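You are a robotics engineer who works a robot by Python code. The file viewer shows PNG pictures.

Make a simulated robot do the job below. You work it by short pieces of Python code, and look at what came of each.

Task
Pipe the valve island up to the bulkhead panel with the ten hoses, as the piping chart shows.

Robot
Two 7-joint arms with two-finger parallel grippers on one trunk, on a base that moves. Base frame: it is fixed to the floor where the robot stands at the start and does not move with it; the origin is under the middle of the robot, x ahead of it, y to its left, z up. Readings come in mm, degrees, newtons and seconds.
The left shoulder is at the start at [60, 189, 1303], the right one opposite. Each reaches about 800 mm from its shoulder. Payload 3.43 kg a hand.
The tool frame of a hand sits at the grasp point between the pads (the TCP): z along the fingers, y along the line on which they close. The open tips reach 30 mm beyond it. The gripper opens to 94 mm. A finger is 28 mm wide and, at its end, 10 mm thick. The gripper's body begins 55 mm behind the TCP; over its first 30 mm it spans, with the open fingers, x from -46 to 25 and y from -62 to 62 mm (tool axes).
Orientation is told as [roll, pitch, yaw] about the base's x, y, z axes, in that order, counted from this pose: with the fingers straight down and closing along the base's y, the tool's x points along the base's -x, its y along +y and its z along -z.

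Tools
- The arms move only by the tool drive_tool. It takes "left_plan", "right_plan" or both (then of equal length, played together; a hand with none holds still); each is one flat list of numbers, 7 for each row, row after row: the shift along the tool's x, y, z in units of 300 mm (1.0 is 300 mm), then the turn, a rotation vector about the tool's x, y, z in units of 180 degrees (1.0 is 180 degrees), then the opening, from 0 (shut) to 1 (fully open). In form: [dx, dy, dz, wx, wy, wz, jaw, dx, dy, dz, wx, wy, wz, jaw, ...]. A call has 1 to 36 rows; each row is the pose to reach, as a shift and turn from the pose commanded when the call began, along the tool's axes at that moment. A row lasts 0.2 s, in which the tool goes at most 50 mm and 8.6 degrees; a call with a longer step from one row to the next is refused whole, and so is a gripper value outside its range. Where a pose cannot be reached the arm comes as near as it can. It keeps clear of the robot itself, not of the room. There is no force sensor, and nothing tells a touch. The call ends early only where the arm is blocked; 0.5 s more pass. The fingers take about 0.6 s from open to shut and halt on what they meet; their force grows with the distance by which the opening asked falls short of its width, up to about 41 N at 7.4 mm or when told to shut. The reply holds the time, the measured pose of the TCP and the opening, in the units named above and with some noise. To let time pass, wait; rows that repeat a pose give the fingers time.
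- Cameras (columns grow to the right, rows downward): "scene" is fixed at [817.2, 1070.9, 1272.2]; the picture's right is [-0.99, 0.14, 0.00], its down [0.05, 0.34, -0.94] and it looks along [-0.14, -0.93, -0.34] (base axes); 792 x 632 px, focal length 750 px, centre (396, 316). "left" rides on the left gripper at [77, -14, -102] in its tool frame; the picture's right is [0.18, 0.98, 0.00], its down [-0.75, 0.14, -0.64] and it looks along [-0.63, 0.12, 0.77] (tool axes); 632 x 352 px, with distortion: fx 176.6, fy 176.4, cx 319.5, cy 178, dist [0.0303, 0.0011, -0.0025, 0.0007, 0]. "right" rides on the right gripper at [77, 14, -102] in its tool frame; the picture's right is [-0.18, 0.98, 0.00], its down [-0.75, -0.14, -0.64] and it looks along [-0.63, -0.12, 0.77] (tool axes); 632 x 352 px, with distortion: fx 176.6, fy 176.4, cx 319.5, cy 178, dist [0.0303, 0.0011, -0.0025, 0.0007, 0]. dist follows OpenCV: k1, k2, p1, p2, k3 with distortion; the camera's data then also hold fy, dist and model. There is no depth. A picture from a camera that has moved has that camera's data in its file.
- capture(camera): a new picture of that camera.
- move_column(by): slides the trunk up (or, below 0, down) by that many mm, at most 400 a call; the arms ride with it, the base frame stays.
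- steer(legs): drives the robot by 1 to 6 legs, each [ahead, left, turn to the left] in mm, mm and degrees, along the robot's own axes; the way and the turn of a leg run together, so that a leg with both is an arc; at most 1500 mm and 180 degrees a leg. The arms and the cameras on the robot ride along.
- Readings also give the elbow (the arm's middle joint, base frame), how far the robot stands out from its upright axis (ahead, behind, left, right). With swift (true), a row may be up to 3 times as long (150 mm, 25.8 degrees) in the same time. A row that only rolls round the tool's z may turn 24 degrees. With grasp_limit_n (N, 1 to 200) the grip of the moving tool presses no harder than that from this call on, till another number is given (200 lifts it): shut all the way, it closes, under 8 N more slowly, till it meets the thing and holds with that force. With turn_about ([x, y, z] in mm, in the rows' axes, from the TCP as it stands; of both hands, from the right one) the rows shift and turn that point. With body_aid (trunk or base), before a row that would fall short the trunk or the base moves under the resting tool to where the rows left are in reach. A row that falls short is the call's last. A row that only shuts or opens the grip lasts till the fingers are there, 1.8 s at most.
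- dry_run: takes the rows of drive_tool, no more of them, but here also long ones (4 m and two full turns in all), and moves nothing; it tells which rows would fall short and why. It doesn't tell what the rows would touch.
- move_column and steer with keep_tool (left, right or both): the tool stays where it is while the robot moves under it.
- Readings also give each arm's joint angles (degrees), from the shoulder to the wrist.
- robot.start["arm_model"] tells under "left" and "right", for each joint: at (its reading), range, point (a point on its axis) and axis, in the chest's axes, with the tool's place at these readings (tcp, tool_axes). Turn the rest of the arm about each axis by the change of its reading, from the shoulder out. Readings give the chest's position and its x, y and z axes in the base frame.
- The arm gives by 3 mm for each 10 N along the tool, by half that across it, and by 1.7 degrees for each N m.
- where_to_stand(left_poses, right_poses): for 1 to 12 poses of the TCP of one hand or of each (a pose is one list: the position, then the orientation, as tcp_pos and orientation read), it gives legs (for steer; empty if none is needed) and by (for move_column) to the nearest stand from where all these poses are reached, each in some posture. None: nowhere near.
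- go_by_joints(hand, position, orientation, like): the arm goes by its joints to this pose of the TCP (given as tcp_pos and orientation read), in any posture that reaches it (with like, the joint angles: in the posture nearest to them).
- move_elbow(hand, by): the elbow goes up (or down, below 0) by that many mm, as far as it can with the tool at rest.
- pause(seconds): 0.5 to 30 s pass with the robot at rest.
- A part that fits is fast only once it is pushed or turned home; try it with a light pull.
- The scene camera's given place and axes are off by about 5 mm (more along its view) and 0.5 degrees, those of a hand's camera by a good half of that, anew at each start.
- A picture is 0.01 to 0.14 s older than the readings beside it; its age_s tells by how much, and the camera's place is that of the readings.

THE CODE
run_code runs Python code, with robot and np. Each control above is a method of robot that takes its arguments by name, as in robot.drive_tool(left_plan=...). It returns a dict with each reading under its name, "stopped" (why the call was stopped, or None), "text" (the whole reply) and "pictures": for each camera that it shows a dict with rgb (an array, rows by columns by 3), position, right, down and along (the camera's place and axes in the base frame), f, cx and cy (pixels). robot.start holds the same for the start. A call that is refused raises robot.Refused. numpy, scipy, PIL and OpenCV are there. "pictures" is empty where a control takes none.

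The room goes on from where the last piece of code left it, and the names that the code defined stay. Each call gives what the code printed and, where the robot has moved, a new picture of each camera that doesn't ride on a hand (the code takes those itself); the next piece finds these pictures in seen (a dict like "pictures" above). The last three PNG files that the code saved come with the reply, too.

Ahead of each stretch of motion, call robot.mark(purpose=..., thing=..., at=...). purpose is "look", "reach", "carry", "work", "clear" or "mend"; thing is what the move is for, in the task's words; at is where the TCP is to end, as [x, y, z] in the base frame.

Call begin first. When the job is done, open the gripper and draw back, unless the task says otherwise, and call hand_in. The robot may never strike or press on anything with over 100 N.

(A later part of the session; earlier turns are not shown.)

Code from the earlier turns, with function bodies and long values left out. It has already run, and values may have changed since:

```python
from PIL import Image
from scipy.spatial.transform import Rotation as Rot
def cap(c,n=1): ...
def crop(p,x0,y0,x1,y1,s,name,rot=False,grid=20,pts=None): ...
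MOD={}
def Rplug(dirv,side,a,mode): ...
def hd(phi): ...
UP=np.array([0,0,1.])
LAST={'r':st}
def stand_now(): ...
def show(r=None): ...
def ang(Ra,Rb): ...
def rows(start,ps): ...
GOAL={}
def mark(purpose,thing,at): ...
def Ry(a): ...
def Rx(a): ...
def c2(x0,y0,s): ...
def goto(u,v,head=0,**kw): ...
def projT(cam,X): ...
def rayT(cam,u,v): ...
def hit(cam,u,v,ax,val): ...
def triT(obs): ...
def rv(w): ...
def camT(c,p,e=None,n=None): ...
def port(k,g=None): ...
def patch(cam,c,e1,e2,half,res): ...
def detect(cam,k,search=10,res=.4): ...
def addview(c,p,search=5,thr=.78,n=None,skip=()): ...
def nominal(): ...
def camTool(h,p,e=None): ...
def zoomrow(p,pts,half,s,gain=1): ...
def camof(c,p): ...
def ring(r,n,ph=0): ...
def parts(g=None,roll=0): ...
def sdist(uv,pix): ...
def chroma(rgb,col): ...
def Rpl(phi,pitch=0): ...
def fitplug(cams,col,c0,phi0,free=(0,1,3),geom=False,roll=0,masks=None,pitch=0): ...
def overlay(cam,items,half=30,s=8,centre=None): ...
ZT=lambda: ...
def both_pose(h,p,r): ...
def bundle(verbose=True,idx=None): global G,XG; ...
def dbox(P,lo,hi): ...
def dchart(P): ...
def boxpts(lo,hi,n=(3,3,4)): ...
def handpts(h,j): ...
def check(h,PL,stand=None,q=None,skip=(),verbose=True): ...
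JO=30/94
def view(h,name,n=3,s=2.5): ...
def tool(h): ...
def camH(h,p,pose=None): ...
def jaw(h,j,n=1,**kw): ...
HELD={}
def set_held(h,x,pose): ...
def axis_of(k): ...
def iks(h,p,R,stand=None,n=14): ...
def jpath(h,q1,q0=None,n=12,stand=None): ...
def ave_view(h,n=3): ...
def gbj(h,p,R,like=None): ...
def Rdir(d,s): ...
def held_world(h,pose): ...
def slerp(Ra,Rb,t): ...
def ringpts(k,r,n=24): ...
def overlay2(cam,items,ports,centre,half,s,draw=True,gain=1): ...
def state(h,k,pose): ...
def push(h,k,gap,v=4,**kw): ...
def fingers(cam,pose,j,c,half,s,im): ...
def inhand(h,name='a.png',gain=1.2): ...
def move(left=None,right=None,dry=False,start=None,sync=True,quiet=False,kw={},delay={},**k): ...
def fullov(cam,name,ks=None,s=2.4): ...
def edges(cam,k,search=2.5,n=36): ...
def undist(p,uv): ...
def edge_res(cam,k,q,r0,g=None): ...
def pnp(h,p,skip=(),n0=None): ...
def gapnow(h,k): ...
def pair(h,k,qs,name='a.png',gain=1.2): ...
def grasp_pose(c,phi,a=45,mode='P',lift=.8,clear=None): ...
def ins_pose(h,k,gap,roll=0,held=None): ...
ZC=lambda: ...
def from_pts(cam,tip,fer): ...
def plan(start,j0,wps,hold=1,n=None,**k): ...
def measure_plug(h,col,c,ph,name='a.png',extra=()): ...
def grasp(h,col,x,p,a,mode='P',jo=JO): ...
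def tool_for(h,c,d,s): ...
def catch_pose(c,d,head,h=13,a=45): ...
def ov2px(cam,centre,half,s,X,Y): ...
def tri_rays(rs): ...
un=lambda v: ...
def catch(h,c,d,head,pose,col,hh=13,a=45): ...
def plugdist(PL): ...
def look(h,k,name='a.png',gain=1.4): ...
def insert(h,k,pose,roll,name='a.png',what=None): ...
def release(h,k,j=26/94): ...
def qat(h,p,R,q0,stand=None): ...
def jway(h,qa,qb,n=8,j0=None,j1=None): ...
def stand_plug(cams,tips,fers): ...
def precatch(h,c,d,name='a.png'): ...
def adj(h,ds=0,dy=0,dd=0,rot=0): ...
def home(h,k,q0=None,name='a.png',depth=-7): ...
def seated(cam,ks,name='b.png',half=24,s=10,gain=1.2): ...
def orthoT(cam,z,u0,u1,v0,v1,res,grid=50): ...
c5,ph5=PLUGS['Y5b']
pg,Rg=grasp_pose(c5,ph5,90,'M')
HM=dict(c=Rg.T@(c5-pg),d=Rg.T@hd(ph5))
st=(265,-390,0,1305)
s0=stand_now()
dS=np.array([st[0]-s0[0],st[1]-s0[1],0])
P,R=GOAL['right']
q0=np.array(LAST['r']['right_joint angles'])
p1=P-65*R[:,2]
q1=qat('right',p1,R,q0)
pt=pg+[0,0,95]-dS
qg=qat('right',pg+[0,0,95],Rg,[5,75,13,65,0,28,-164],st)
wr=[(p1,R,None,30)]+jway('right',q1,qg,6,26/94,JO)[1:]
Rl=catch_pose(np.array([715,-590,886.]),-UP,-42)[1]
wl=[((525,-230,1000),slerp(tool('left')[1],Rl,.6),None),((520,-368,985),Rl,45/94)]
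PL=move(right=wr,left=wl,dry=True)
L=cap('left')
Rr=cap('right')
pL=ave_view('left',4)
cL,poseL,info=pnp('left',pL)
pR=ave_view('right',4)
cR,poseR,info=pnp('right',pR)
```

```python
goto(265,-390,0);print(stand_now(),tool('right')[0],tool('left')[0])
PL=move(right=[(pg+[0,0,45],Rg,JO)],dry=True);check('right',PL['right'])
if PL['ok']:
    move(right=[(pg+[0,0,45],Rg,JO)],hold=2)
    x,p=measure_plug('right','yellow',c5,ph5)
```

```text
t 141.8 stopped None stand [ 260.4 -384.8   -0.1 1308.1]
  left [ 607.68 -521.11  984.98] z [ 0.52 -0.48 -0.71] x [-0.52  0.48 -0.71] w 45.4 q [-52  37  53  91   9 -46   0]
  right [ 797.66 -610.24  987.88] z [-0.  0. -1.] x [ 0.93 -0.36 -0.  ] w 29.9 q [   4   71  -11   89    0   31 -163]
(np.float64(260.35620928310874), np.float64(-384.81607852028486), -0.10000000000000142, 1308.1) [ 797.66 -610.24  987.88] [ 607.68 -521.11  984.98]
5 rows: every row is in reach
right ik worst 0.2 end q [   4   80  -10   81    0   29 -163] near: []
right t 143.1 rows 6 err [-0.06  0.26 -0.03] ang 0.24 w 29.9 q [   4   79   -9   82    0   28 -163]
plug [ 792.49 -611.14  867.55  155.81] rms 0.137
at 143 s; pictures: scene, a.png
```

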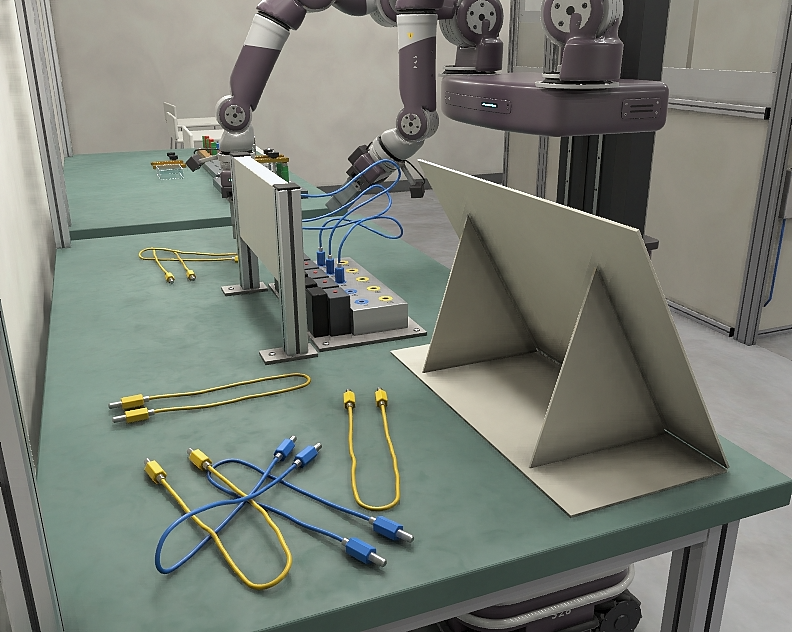

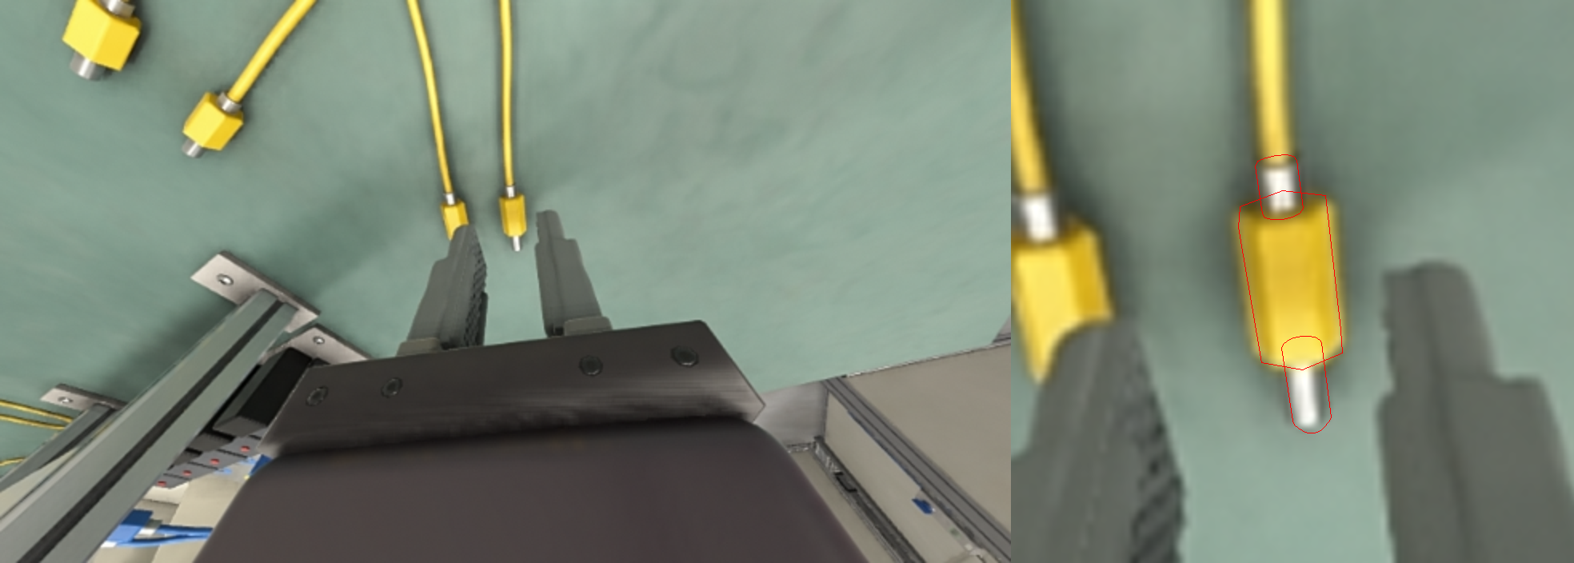

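```python
x[3]=157.
ok=grasp('right','yellow',x,p,90,mode='M');print(ok,HELD['right'])
```

```text
right t 144.2 rows 5 err [-0.11 -1.33 -0.07] ang 0.39 w 29.9 q [   4   86   -8   76   -1   27 -161]
plug now [ 794.02 -612.51  867.55  156.69] 0.13 in tool [-3.78 -0.7  22.11]
right width 13.5 None
height offsets [np.float64(0.0), np.float64(-0.07), np.float64(-0.41)]
right holds at [-3.74  0.   22.04] angle -90.0
True {'c': array([-3.74,  0.  , 22.04]), 'd': array([-1.,  0.,  0.]), 'col': 'yellow'}
at 145 s; pictures: scene, a.png
```

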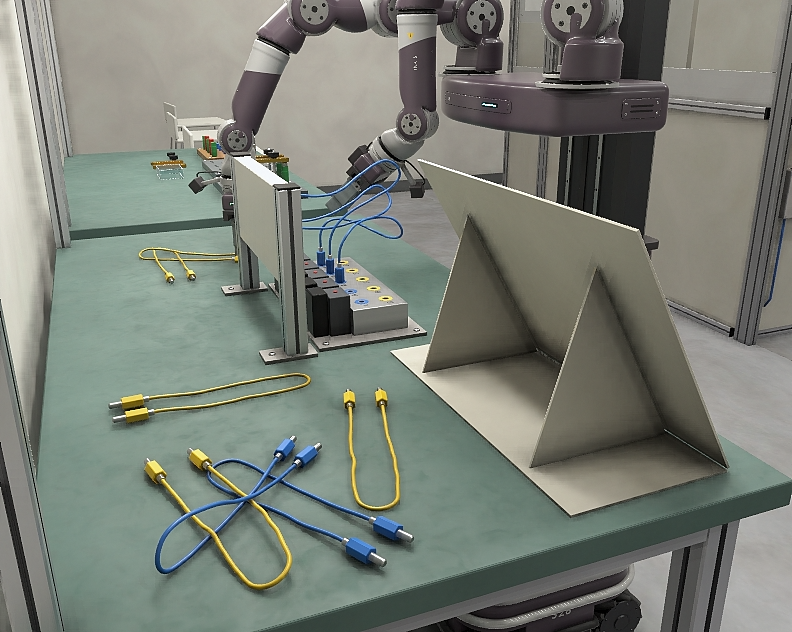

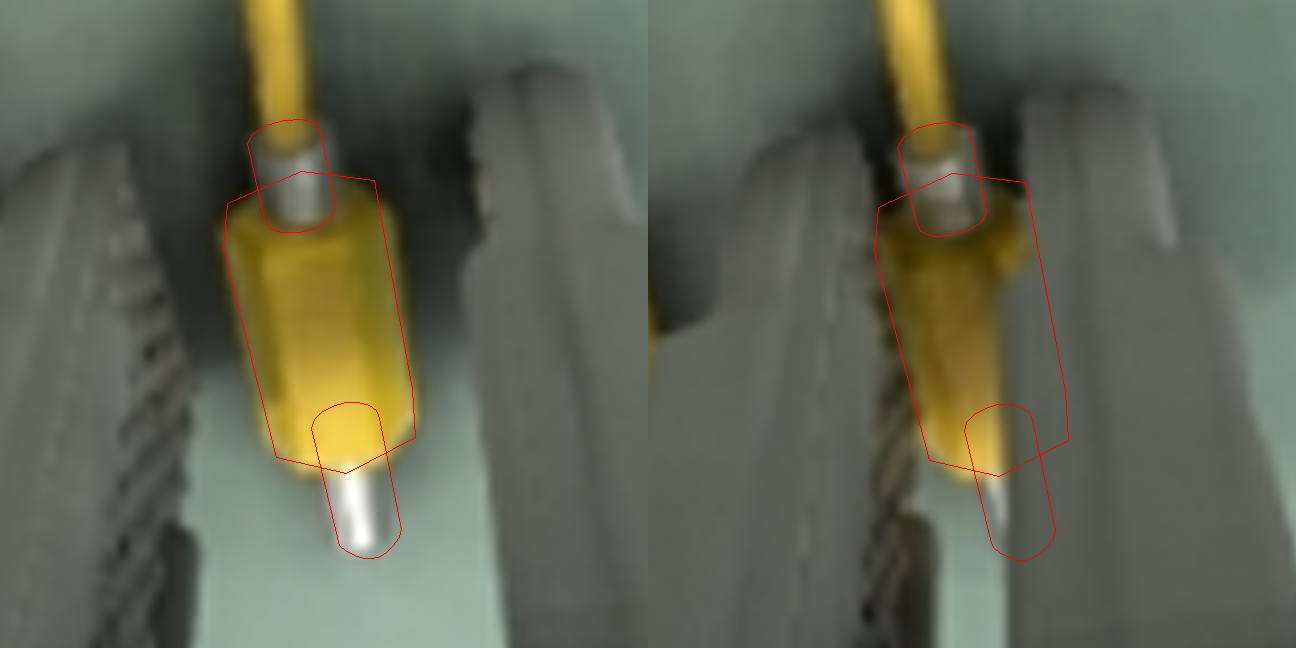

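```python
def wp(h,c,phi,pit,v=None,roll=0):
    Rp=Rpl(phi,pit);s=Rot.from_rotvec(Rp[:,0]*np.radians(roll)).apply(Rp[:,2]);P,R=tool_for(h,c,Rp[:,0],s);return (P,R,0.) if v is None else (P,R,0.,v)
wr=[wp('right',(798,-614,915),157,0,25),wp('right',(812,-620,1030),110,0),wp('right',(812,-610,1170),50,12),wp('right',(790,-592,1265),12,28),wp('right',(775,-585,1301),0,35,14)]
PL=move(right=wr,dry=True,smooth=3);qs=check('right',PL['right']);print(qs[::3].round())
if PL['ok']:
    mark('carry','yellow hose',wr[-1][0]);move(right=wr,smooth=3,hold=3)
    S=cap('scene',3);cS=camT('scene',S);L=ave_view('left');cL=camT('left',L)
    crop(S,100,120,440,340,4,'a.png');Image.fromarray(L['rgb']).resize((1580,880),Image.BICUBIC).save('b.png')
```

```text
28 rows: every row is in reach
right ik worst 0.2 end q [  2  18 -18 126   4  19  -5] near: [(('fing', 'table'), 4, 0)]
[[   5.   86.   -9.   75.   -0.   28. -162.]
 [   5.   79.  -10.   80.   -0.   31. -156.]
 [   5.   71.  -11.   84.   -0.   36. -135.]
 [   6.   65.  -13.   87.    2.   41. -113.]
 [   7.   59.  -15.   91.    8.   44.  -96.]
 [   9.   52.  -16.   95.   13.   46.  -78.]
 [   9.   42.  -17.  104.   18.   40.  -60.]
 [   7.   29.  -17.  117.   20.   29.  -40.]
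 [   3.   20.  -18.  125.    9.   20.  -14.]
 [   2.   18.  -18.  126.    4.   19.   -5.]]
right t 151.6 rows 30 err [0.48 1.53 0.73] ang 0.18 w 13.5 q [  1  15 -12 124   2  18  -3]
at 152 s; pictures: scene, a.png, b.png
```

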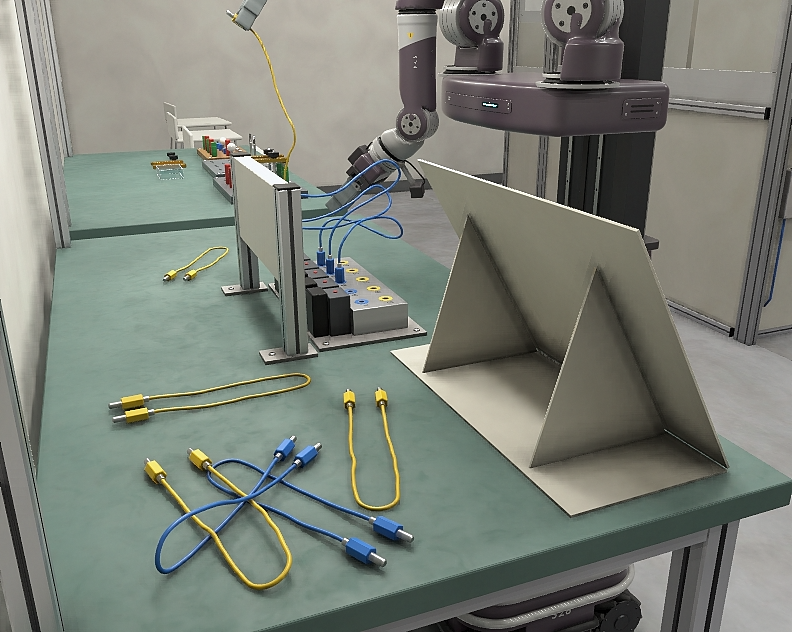

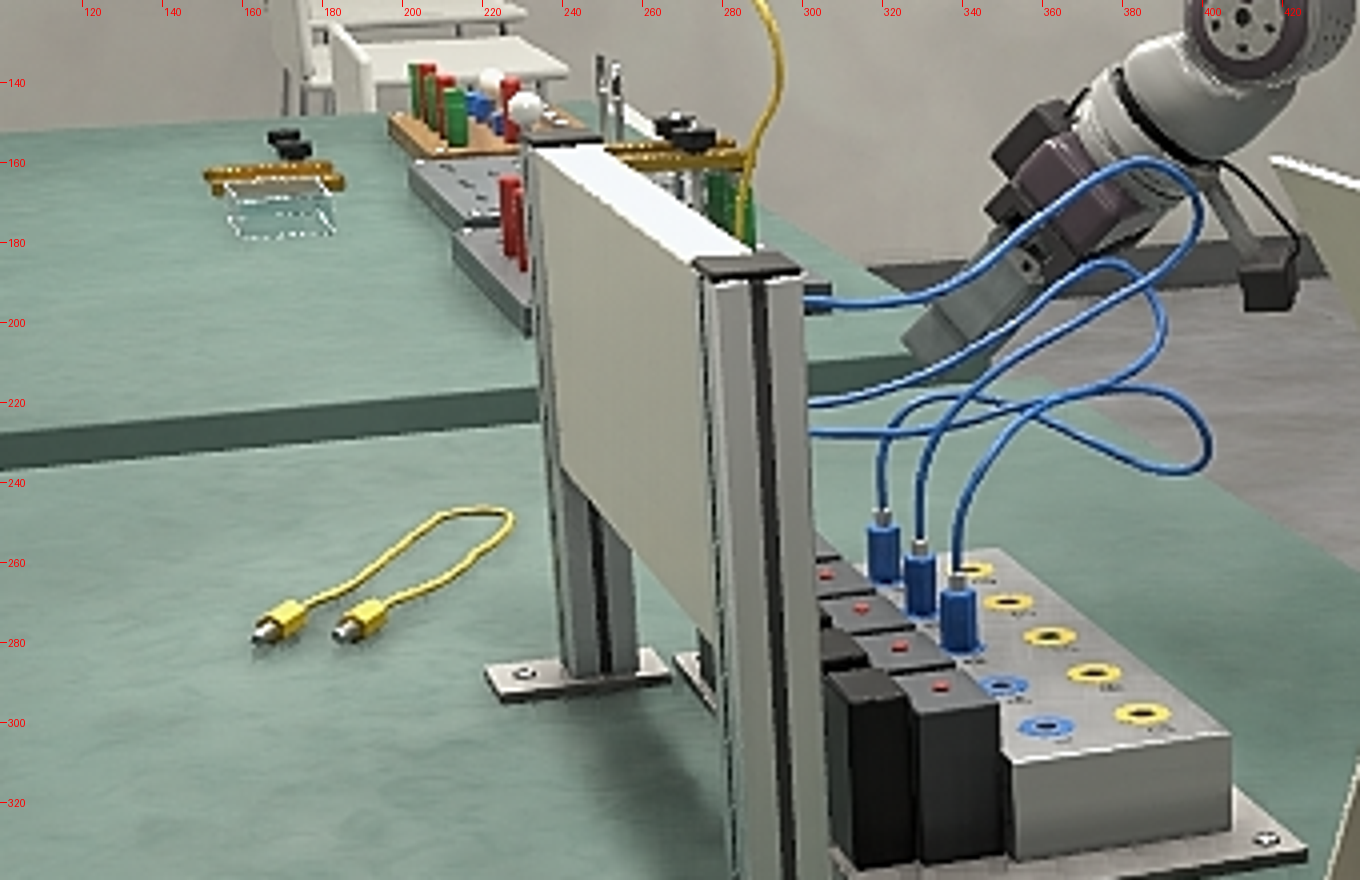

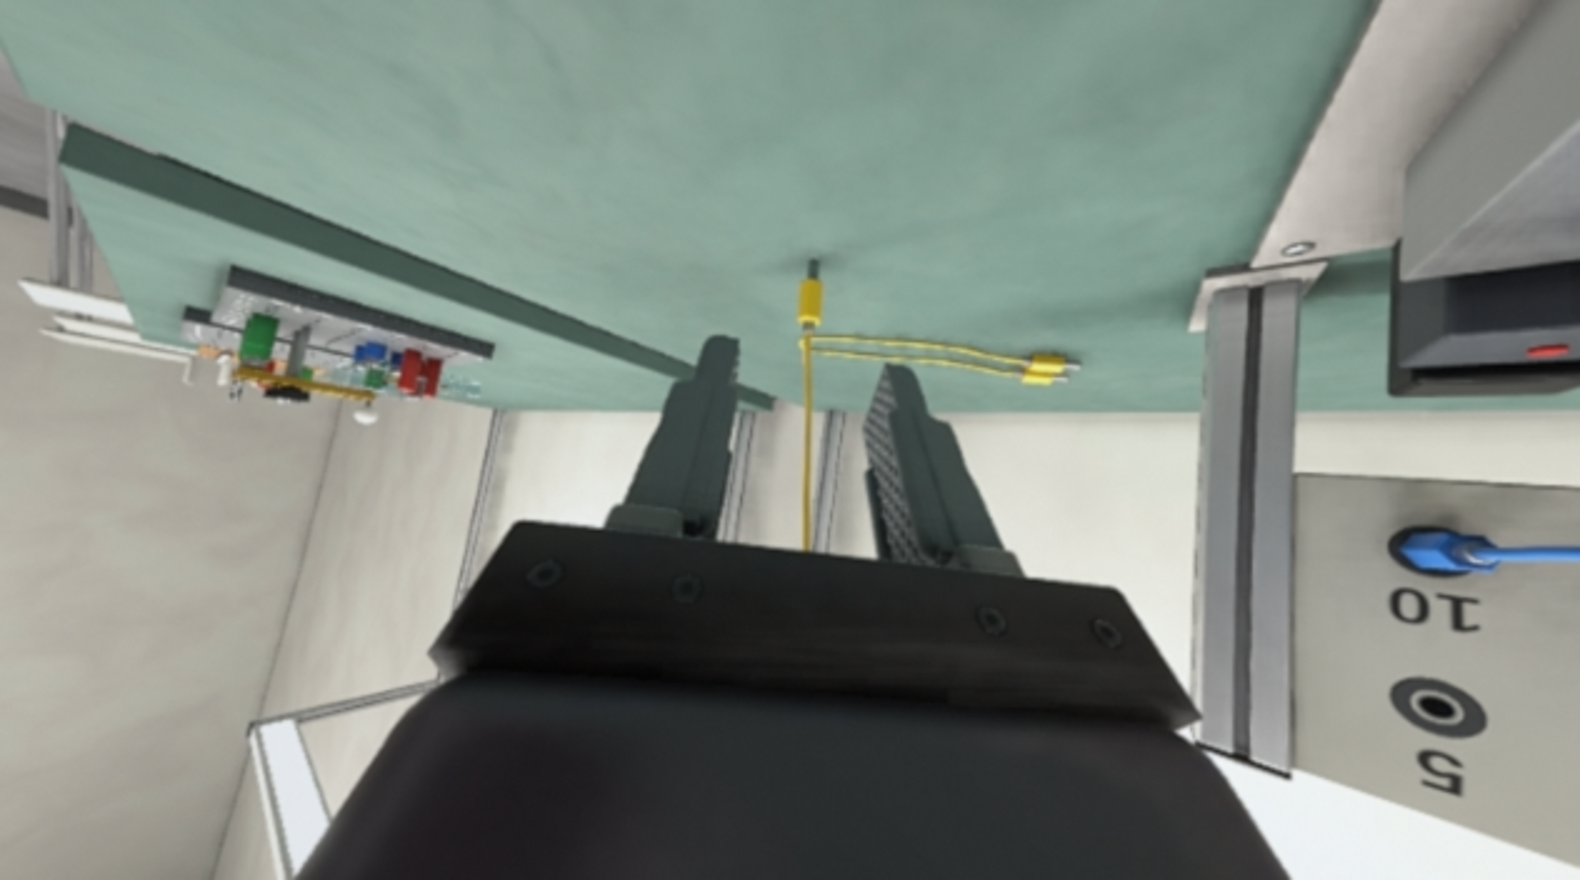

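```python
L=ave_view('left',5);cL,poseL,info=pnp('left',L);print(info)
crop(L,300,90,350,150,16,'a.png',grid=5)
tip=hit(cL,324.8,103.6,2,ZT());print(tip,np.linalg.norm(tip-cL[0]))
x,e=fitplug([cL],'yellow',tip+[0,0,27],-42,free=(0,1,2),pitch=-90);print(x,e)
Image.fromarray(overlay2(cL,[(tip+[0,0,27.2],Rdir(-UP,hd(0)))],[],tip+[0,0,27],24,18)).save('b.png')
print(projT(cS,np.array([tip+[0,0,z] for z in (0,100,150,200,250)])))
```

```text
({'P5': 36}, 0.05, array([ 0.11, -0.1 , -0.36, -0.01,  0.06, -0.02,  0.  , -0.24]))
[ 708.64 -606.    859.55] 291.63505918341633
[ 727.39 -618.42  876.05  -42.    -90.     13.2    23.      0.  ] 0.08581087973205376
[[288.04 253.34]
 [285.26 204.86]
 [283.83 179.75]
 [282.35 154.05]
 [280.85 127.73]]
at 152 s; pictures: a.png, b.png
```

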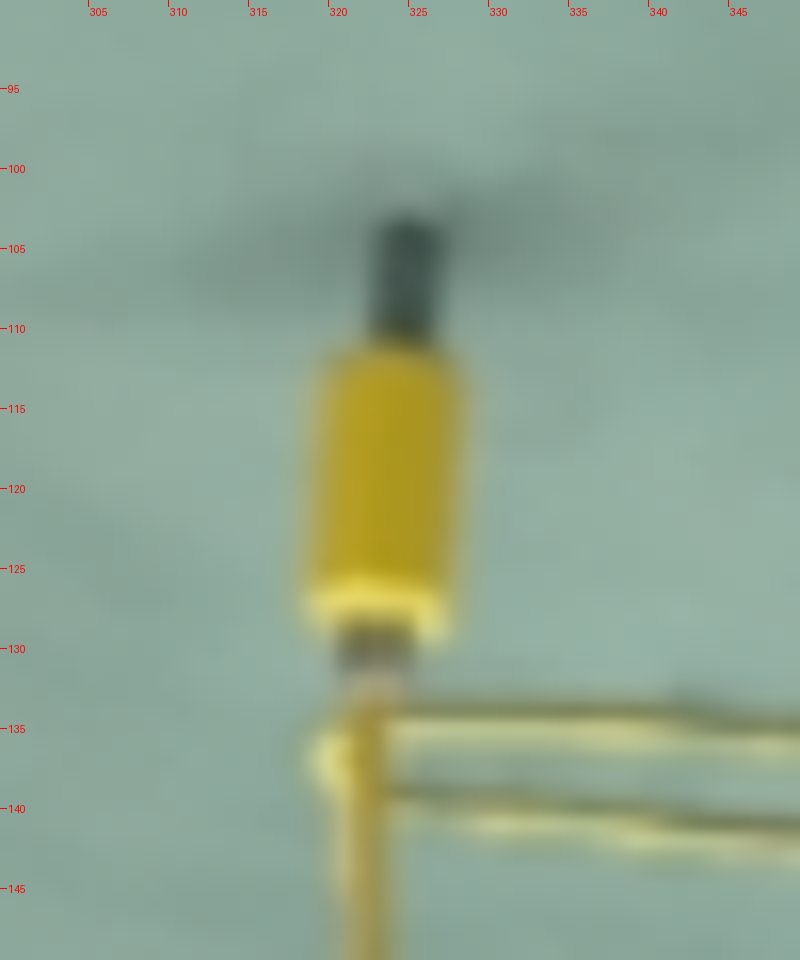

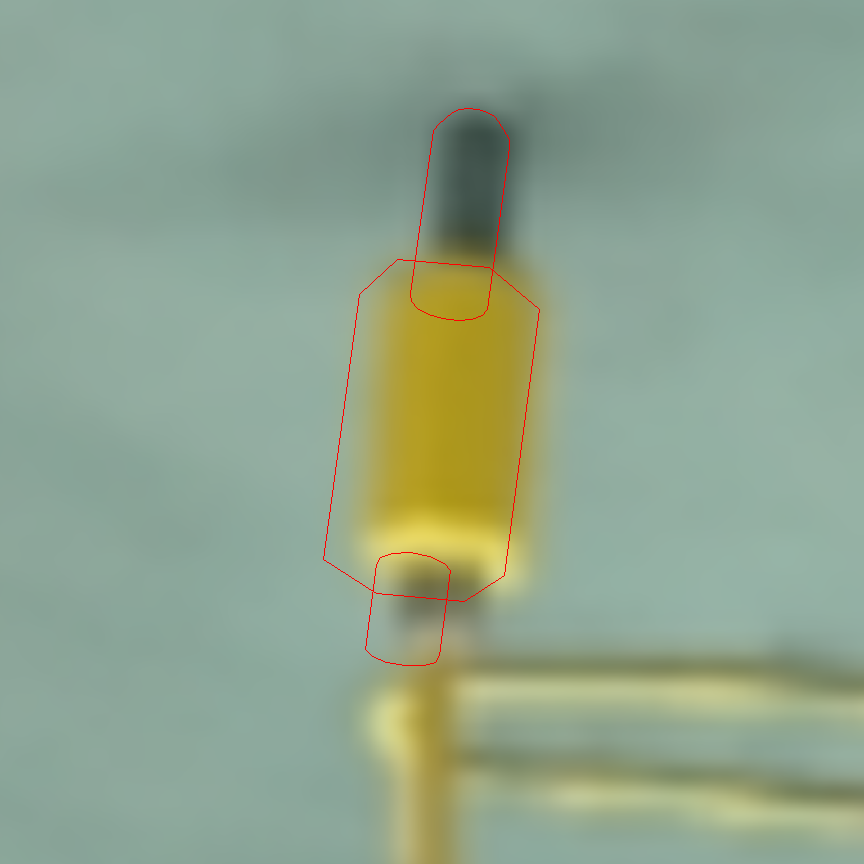

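```python
cL0=cL
db=un(np.array([0,-.055,-1]));cb=tip-db*27.2;HC=-25
pc,Rk=catch_pose(cb,db,HC)
wl=[(pc-55*hd(HC)+[0,0,12],Rk,45/94)]
PL=move(left=wl,dry=True);check('left',PL['left']);check('left',[(pc,Rk,.3)],q=None)
if PL['ok']:
    mark('reach','free plug of the yellow hose',pc);move(left=wl,hold=2)
    p,cam,pose,cS=precatch('left',cb,db)
    uv=projT(cam,cb)[0].astype(int);crop(p,uv[0]-30,uv[1]-40,uv[0]+30,uv[1]+40,12,'b.png',grid=5)
```

```text
6 rows: every row is in reach
left ik worst 0.3 end q [-58  59  43  69  36 -39  -3] near: []
left ik worst 0.2 end q [-54  68  35  59  38 -31 -11] near: [(('fing', 'table'), 16, 0)]
left t 153.0 rows 7 err [ 1.34 -0.32  1.03] ang 0.29 w 45.4 q [-58  59  43  70  35 -39  -3]
(0.08, array([-0.19,  0.46, -0.25, -0.05,  0.02,  0.08,  0.  , -0.2 ]))
at 153 s; pictures: scene, a.png, b.png
```

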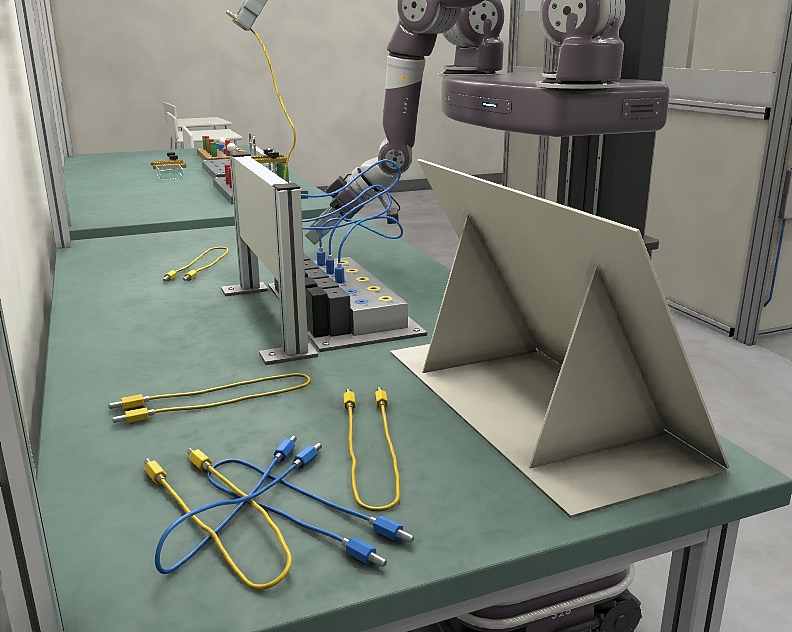

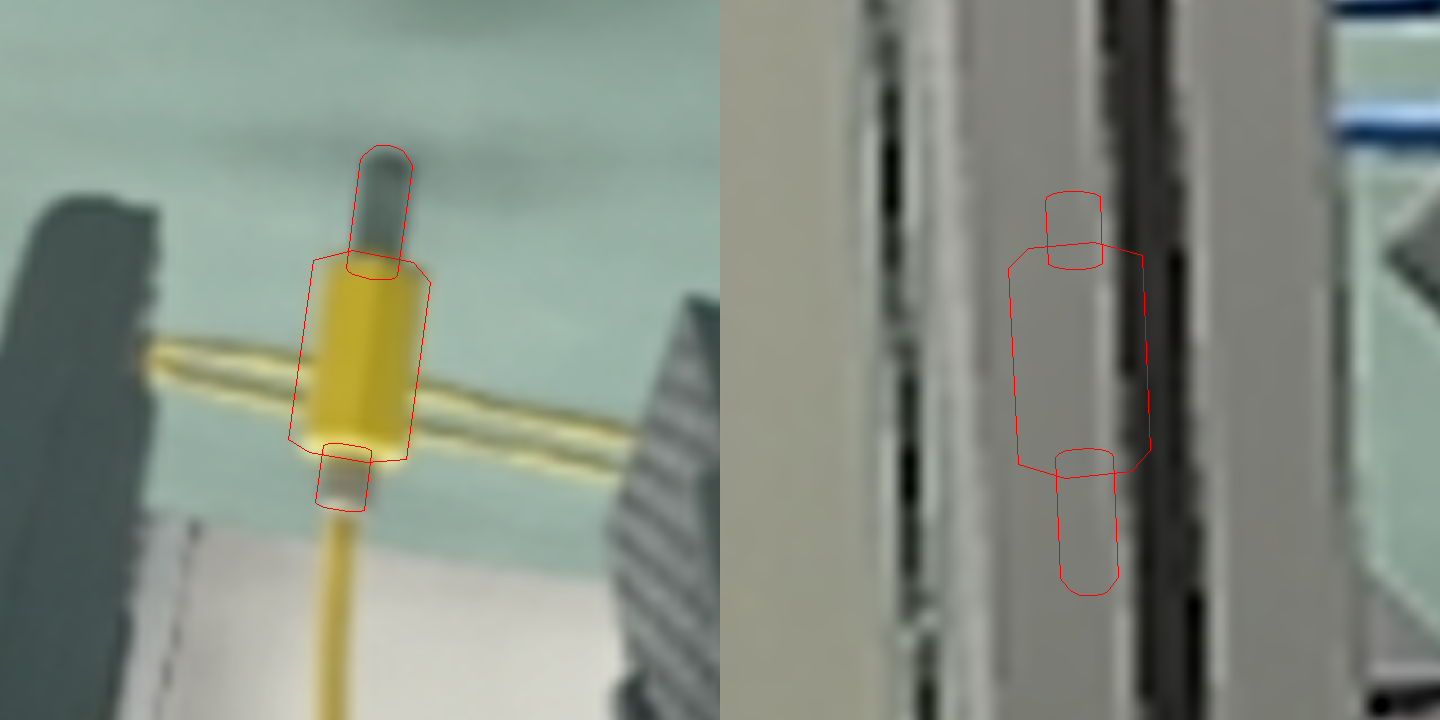

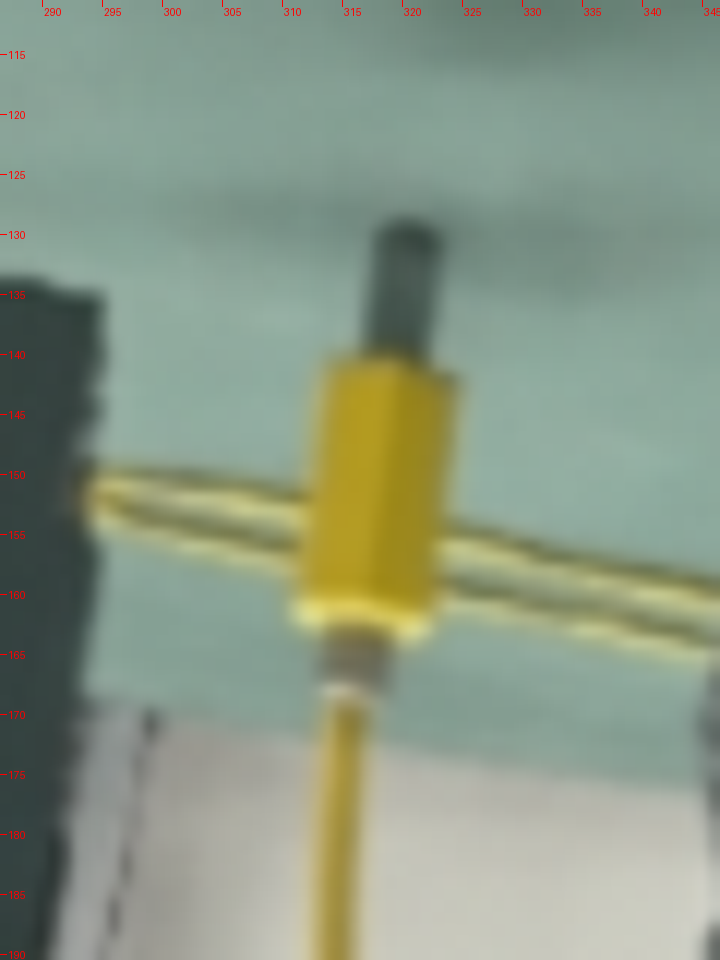

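```python
catch('left',cb,db,HC,pose,'yellow')
cLo=camT('left',pL)
print(triT([(cS,402,232),(cLo,458,168)]),triT([(cS,402,232),(cLo,468,185)]))
for hdg in (-20,0,15,30,45):
    P,R=ins_pose('left','B5',0,-hdg);print(hdg,P.round(),iks('left',P,R))
```

```text
left t 154.8 rows 6 err [-0.56 -1.05 -1.65] ang 0.39 w 28.7 q [-54  68  35  60  38 -32 -11]
left width 11.9 None
[ 2.19  0.37 26.96] [ 0.71 -0.    0.71]
(array([ 584.77, -290.01,  965.3 ]), [0.2, 0.2]) (array([ 589.23, -282.1 ,  972.42]), [5.1, 5.1])
-20 [ 655. -347.  938.] [[-27, 26, 88, 68, 7, -47, 0]]
0 [ 654. -353.  938.] [[-40, 51, 46, 97, 33, -56, 11]]
15 [ 655. -358.  938.] [[-45, 45, 56, 82, 58, -47, 4], [-45, 28, 90, 52, -109, 41, 167], [-45, 57, 35, 97, -126, 50, -169]]
30 [ 657. -362.  938.] [[-48, 34, 86, 43, -84, 44, 156], [-48, 54, 41, 85, 79, -45, 0]]
45 [ 660. -365.  938.] [[-49, 45, 66, 52, -70, 49, 157], [-49, 58, 36, 78, 102, -46, -11]]
at 155 s; pictures: scene, a.png
```

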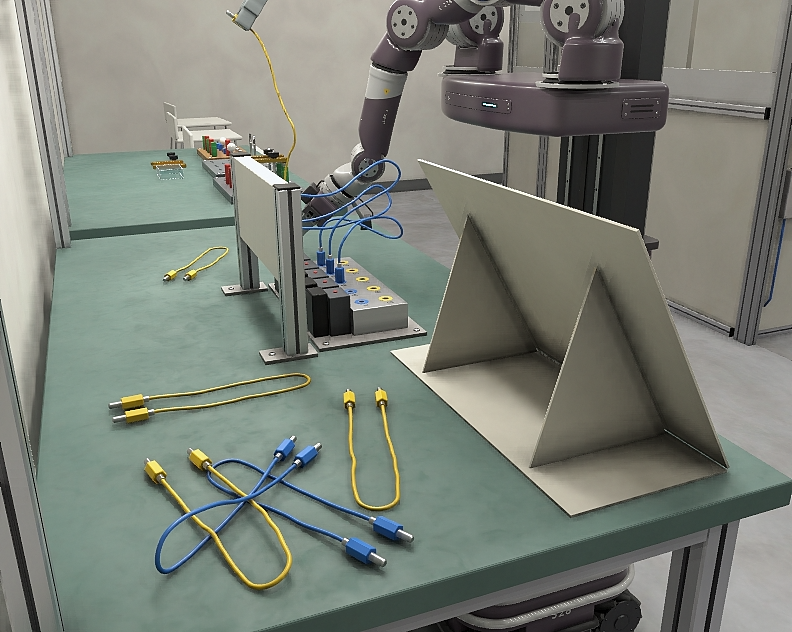

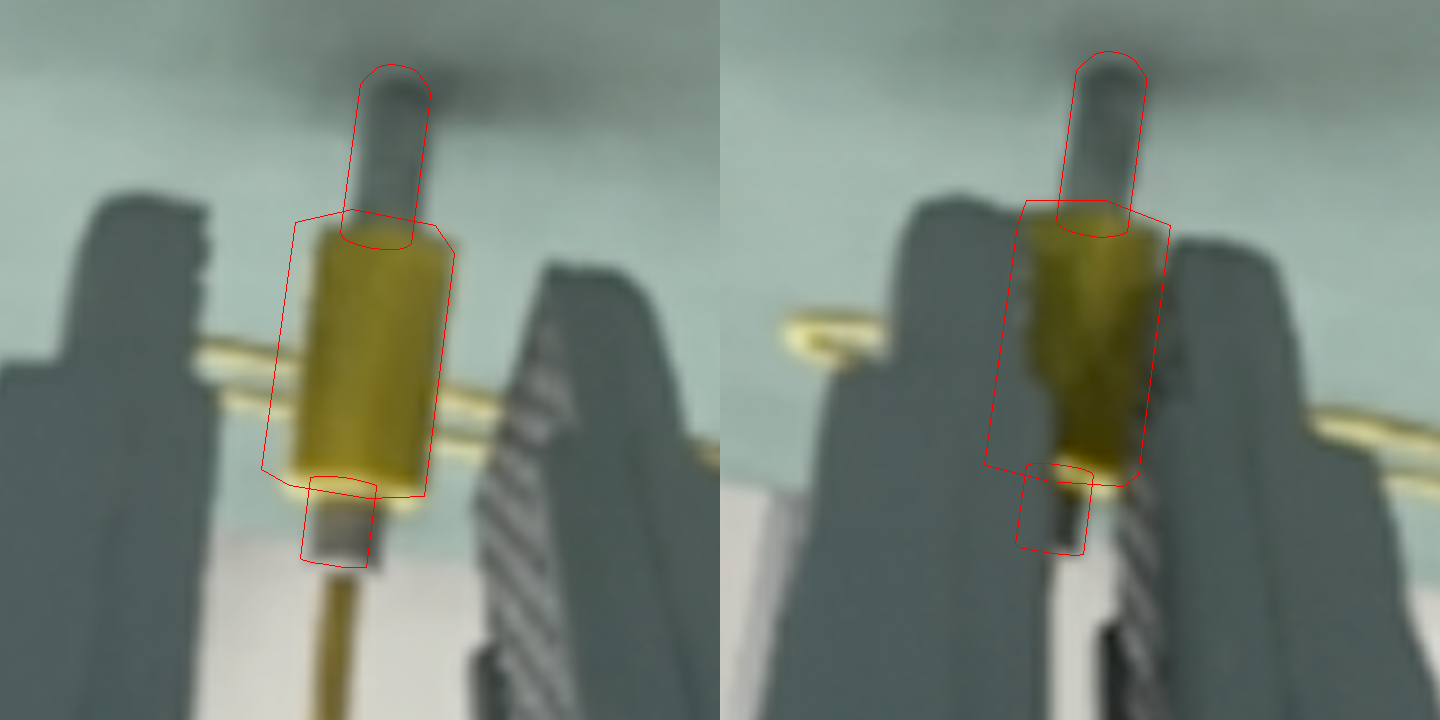

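```python
RL=-30
Ph,Rh=ins_pose('left','B5',26,RL);P0,R0=tool('left')
wl=[(P0+[-3,10,35],slerp(R0,Rh,.1),0),(Ph+[-6,-55,18],slerp(R0,Rh,.9),0),(Ph+[0,0,10],Rh,0,25),(Ph,Rh,0,12)]
wr=[wp('right',(715,-440,1235),0,15)]
PL=move(left=wl,right=wr,dry=True,hold=2);check('left',PL['left']);check('right',PL['right']);print(plugdist(PL))
if PL['ok']:
    mark('carry','yellow hose to CHUTE port B',Ph);move(left=wl,right=wr,hold=2)
    p,cam,pose=look('left','B5');_=inhand('right','b.png')
```

```text
14 rows: every row is in reach
left ik worst 0.2 end q [-48  49  42  88  80 -45  -2] near: [(('fing', 'table'), 25, 0)]
right ik worst 0.2 end q [-22  23 -11 118  -9  36  29] near: []
[411, 389, 371, 357, 343, 330, 317, 307, 303, 304, 307, 308, 308, 308]
left t 158.3 rows 14 err [ 0.38  1.56 -0.36] ang 0.37 w 11.9 q [-48  48  42  89  79 -45   0]
right t 158.3 rows 14 err [0.8  1.35 0.57] ang 0.25 w 13.5 q [-23  22  -9 118 -10  36  30]
pnp ({'A1': 19, 'A2': 17, 'B1': 16, 'B2': 15, 'B3': 17, 'B4': 28, 'B5': 36}, 0.22, array([-0.49, -0.64,  0.15,  0.03,  0.04,  0.  ,  0.03,  0.  ]))
{'gap': 25.71, 'tipoff': array([-0.16,  0.68,  0.  ]), 'tilt': 0.25}
({'P1': 30, 'P2': 29, 'P4': 26, 'P5': 25, 'P6': 25, 'P7': 16, 'P8': 23}, 0.12, array([ 0.03,  0.09, -0.33,  0.01,  0.03, -0.03,  0.  , -0.13]))
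at 158 s; pictures: scene, a.png, b.png
```

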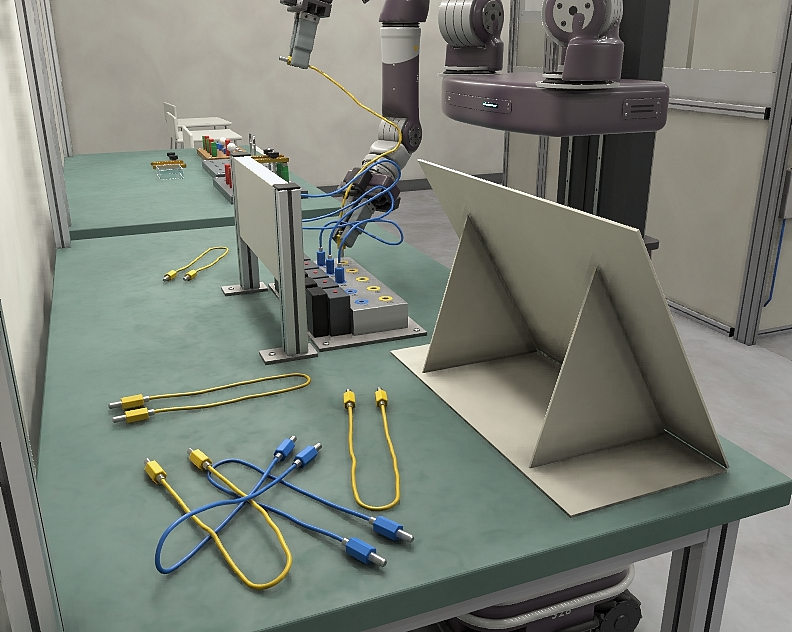

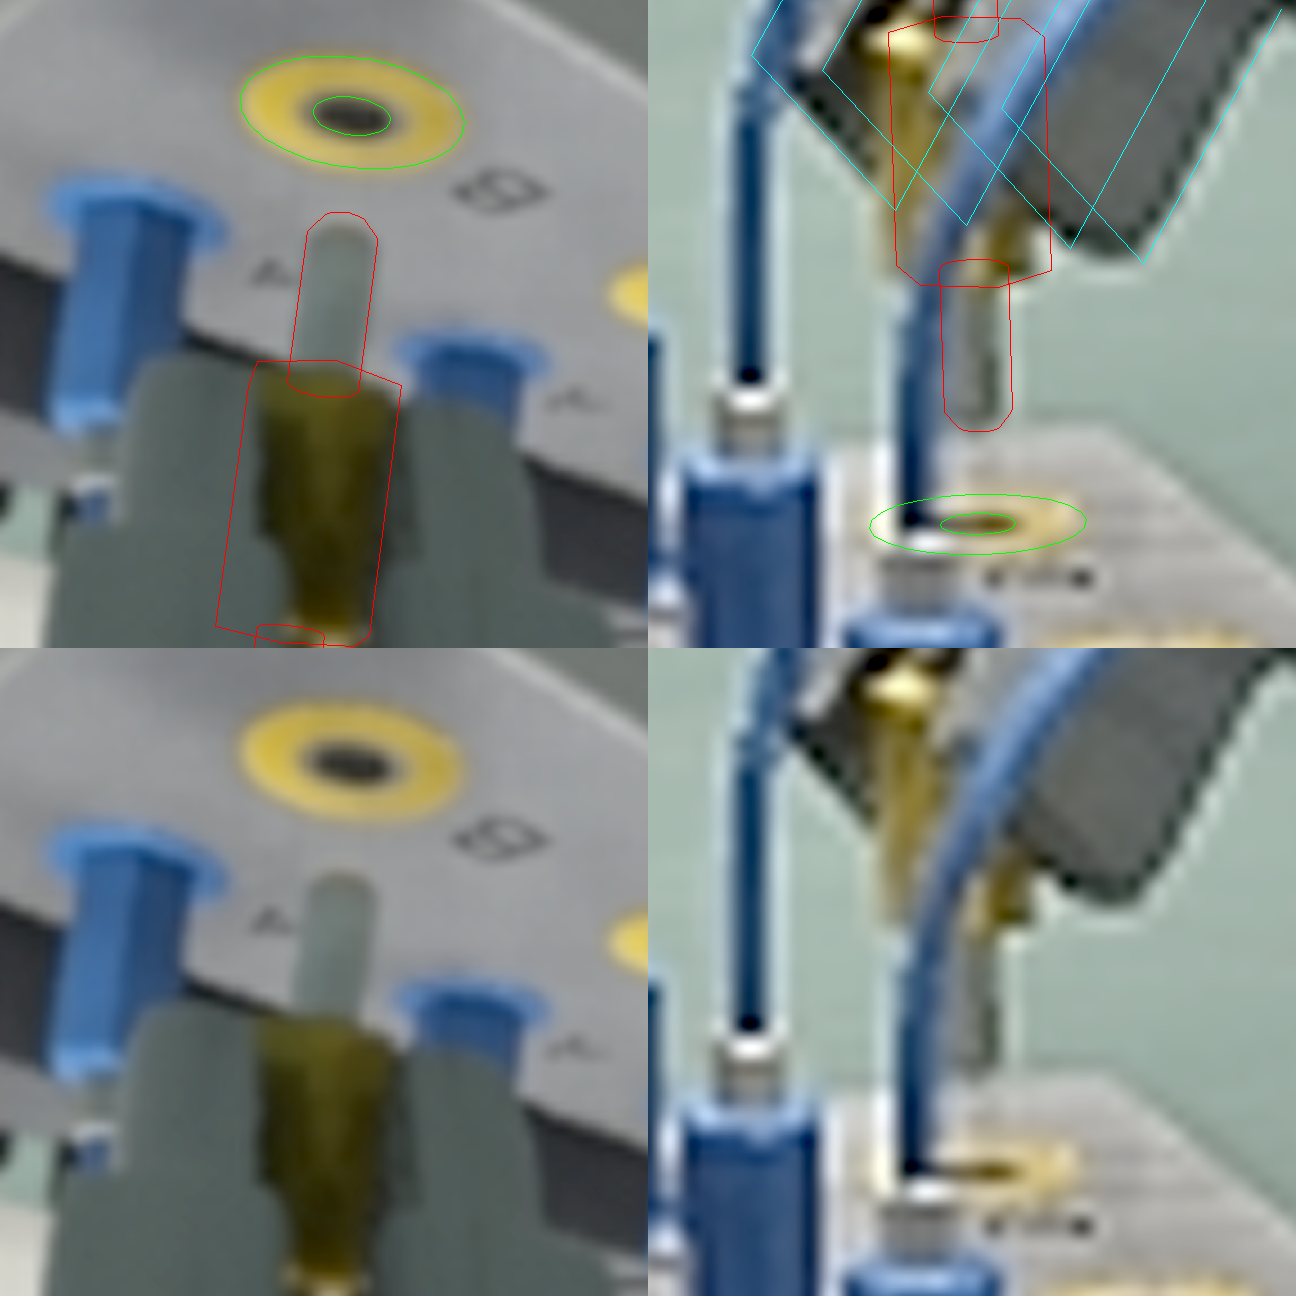

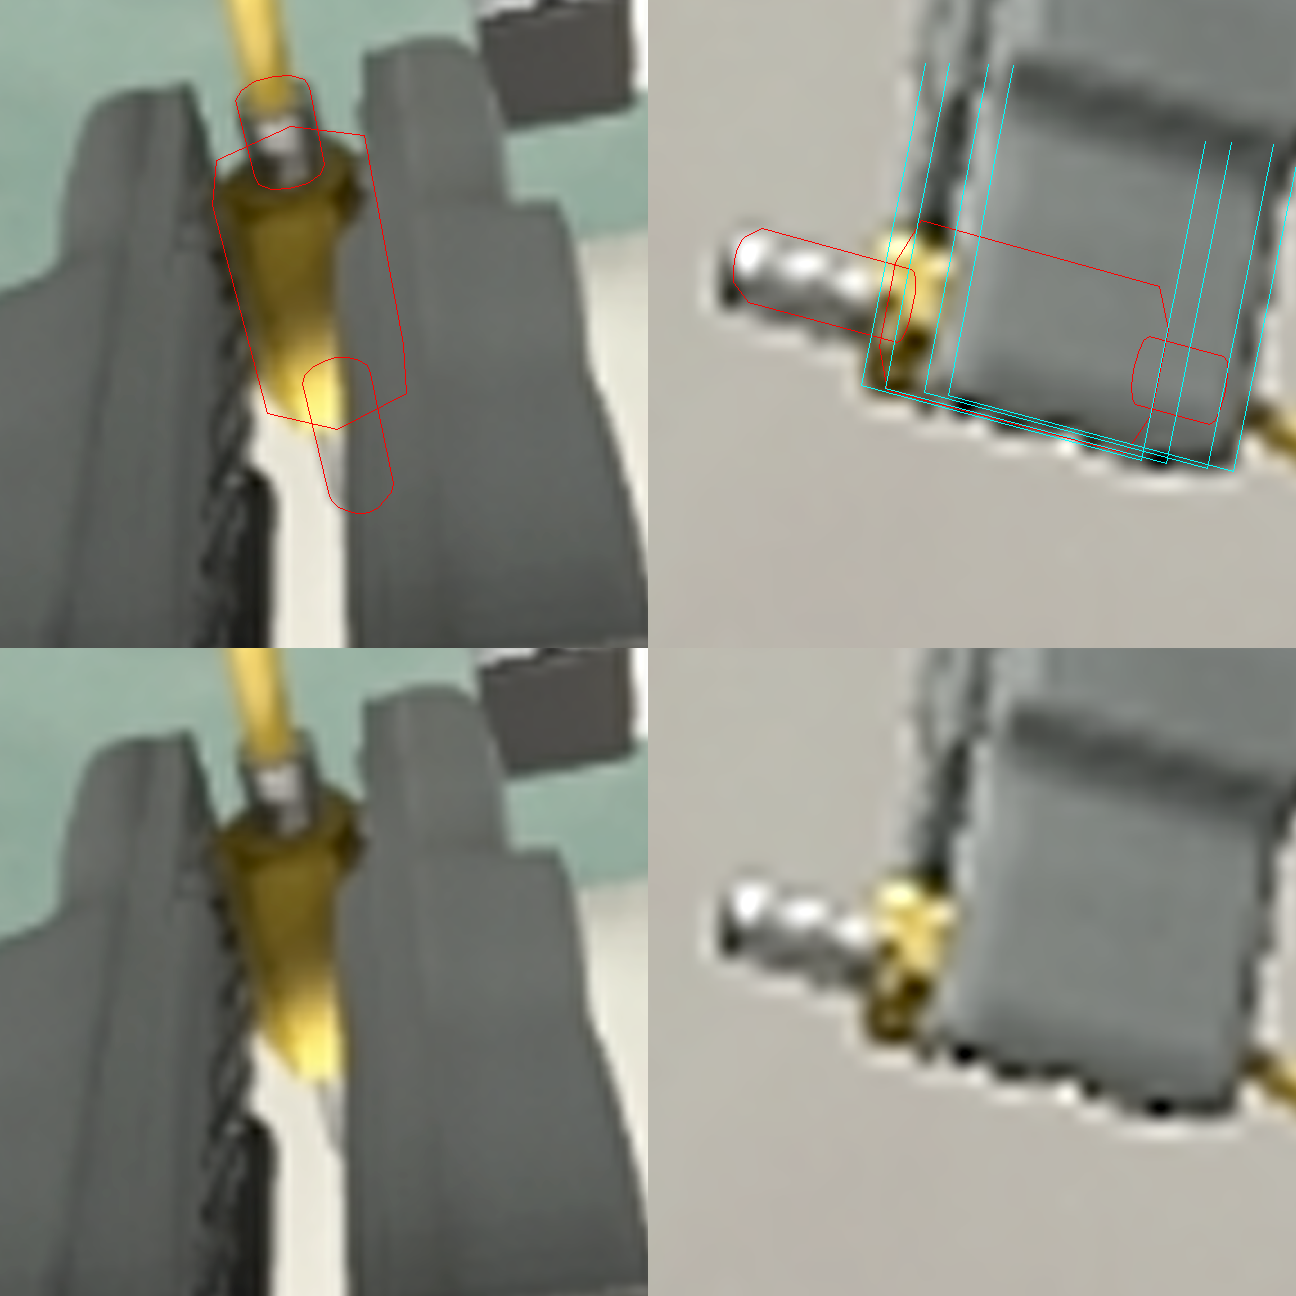

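```python
adj('left',ds=-1.0);adj('right',ds=-.3,dd=.9)
ok=insert('left','B5',pose,RL,what='yellow hose plug into CHUTE port B');print(ok)
```

```text
cmd gap 9.0 {'gap': 10.42, 'tipoff': array([0.19, 0.46, 0.  ]), 'tilt': 0.39} rings 6 0.17 reading 10.24
   cmd gap -7.0 {'gap': 0.5, 'tipoff': array([ 0.23, -0.17,  0.  ]), 'tilt': 1.11} rings 7 0.15 reading 0.34
   cmd gap 3.5 {'gap': 1.44, 'tipoff': array([-0.43, -0.19,  0.  ]), 'tilt': 0.43} rings 7 0.18 reading 1.29
pulled: moved 0.94 t 162.7
False
at 163 s; pictures: scene, a.png
```

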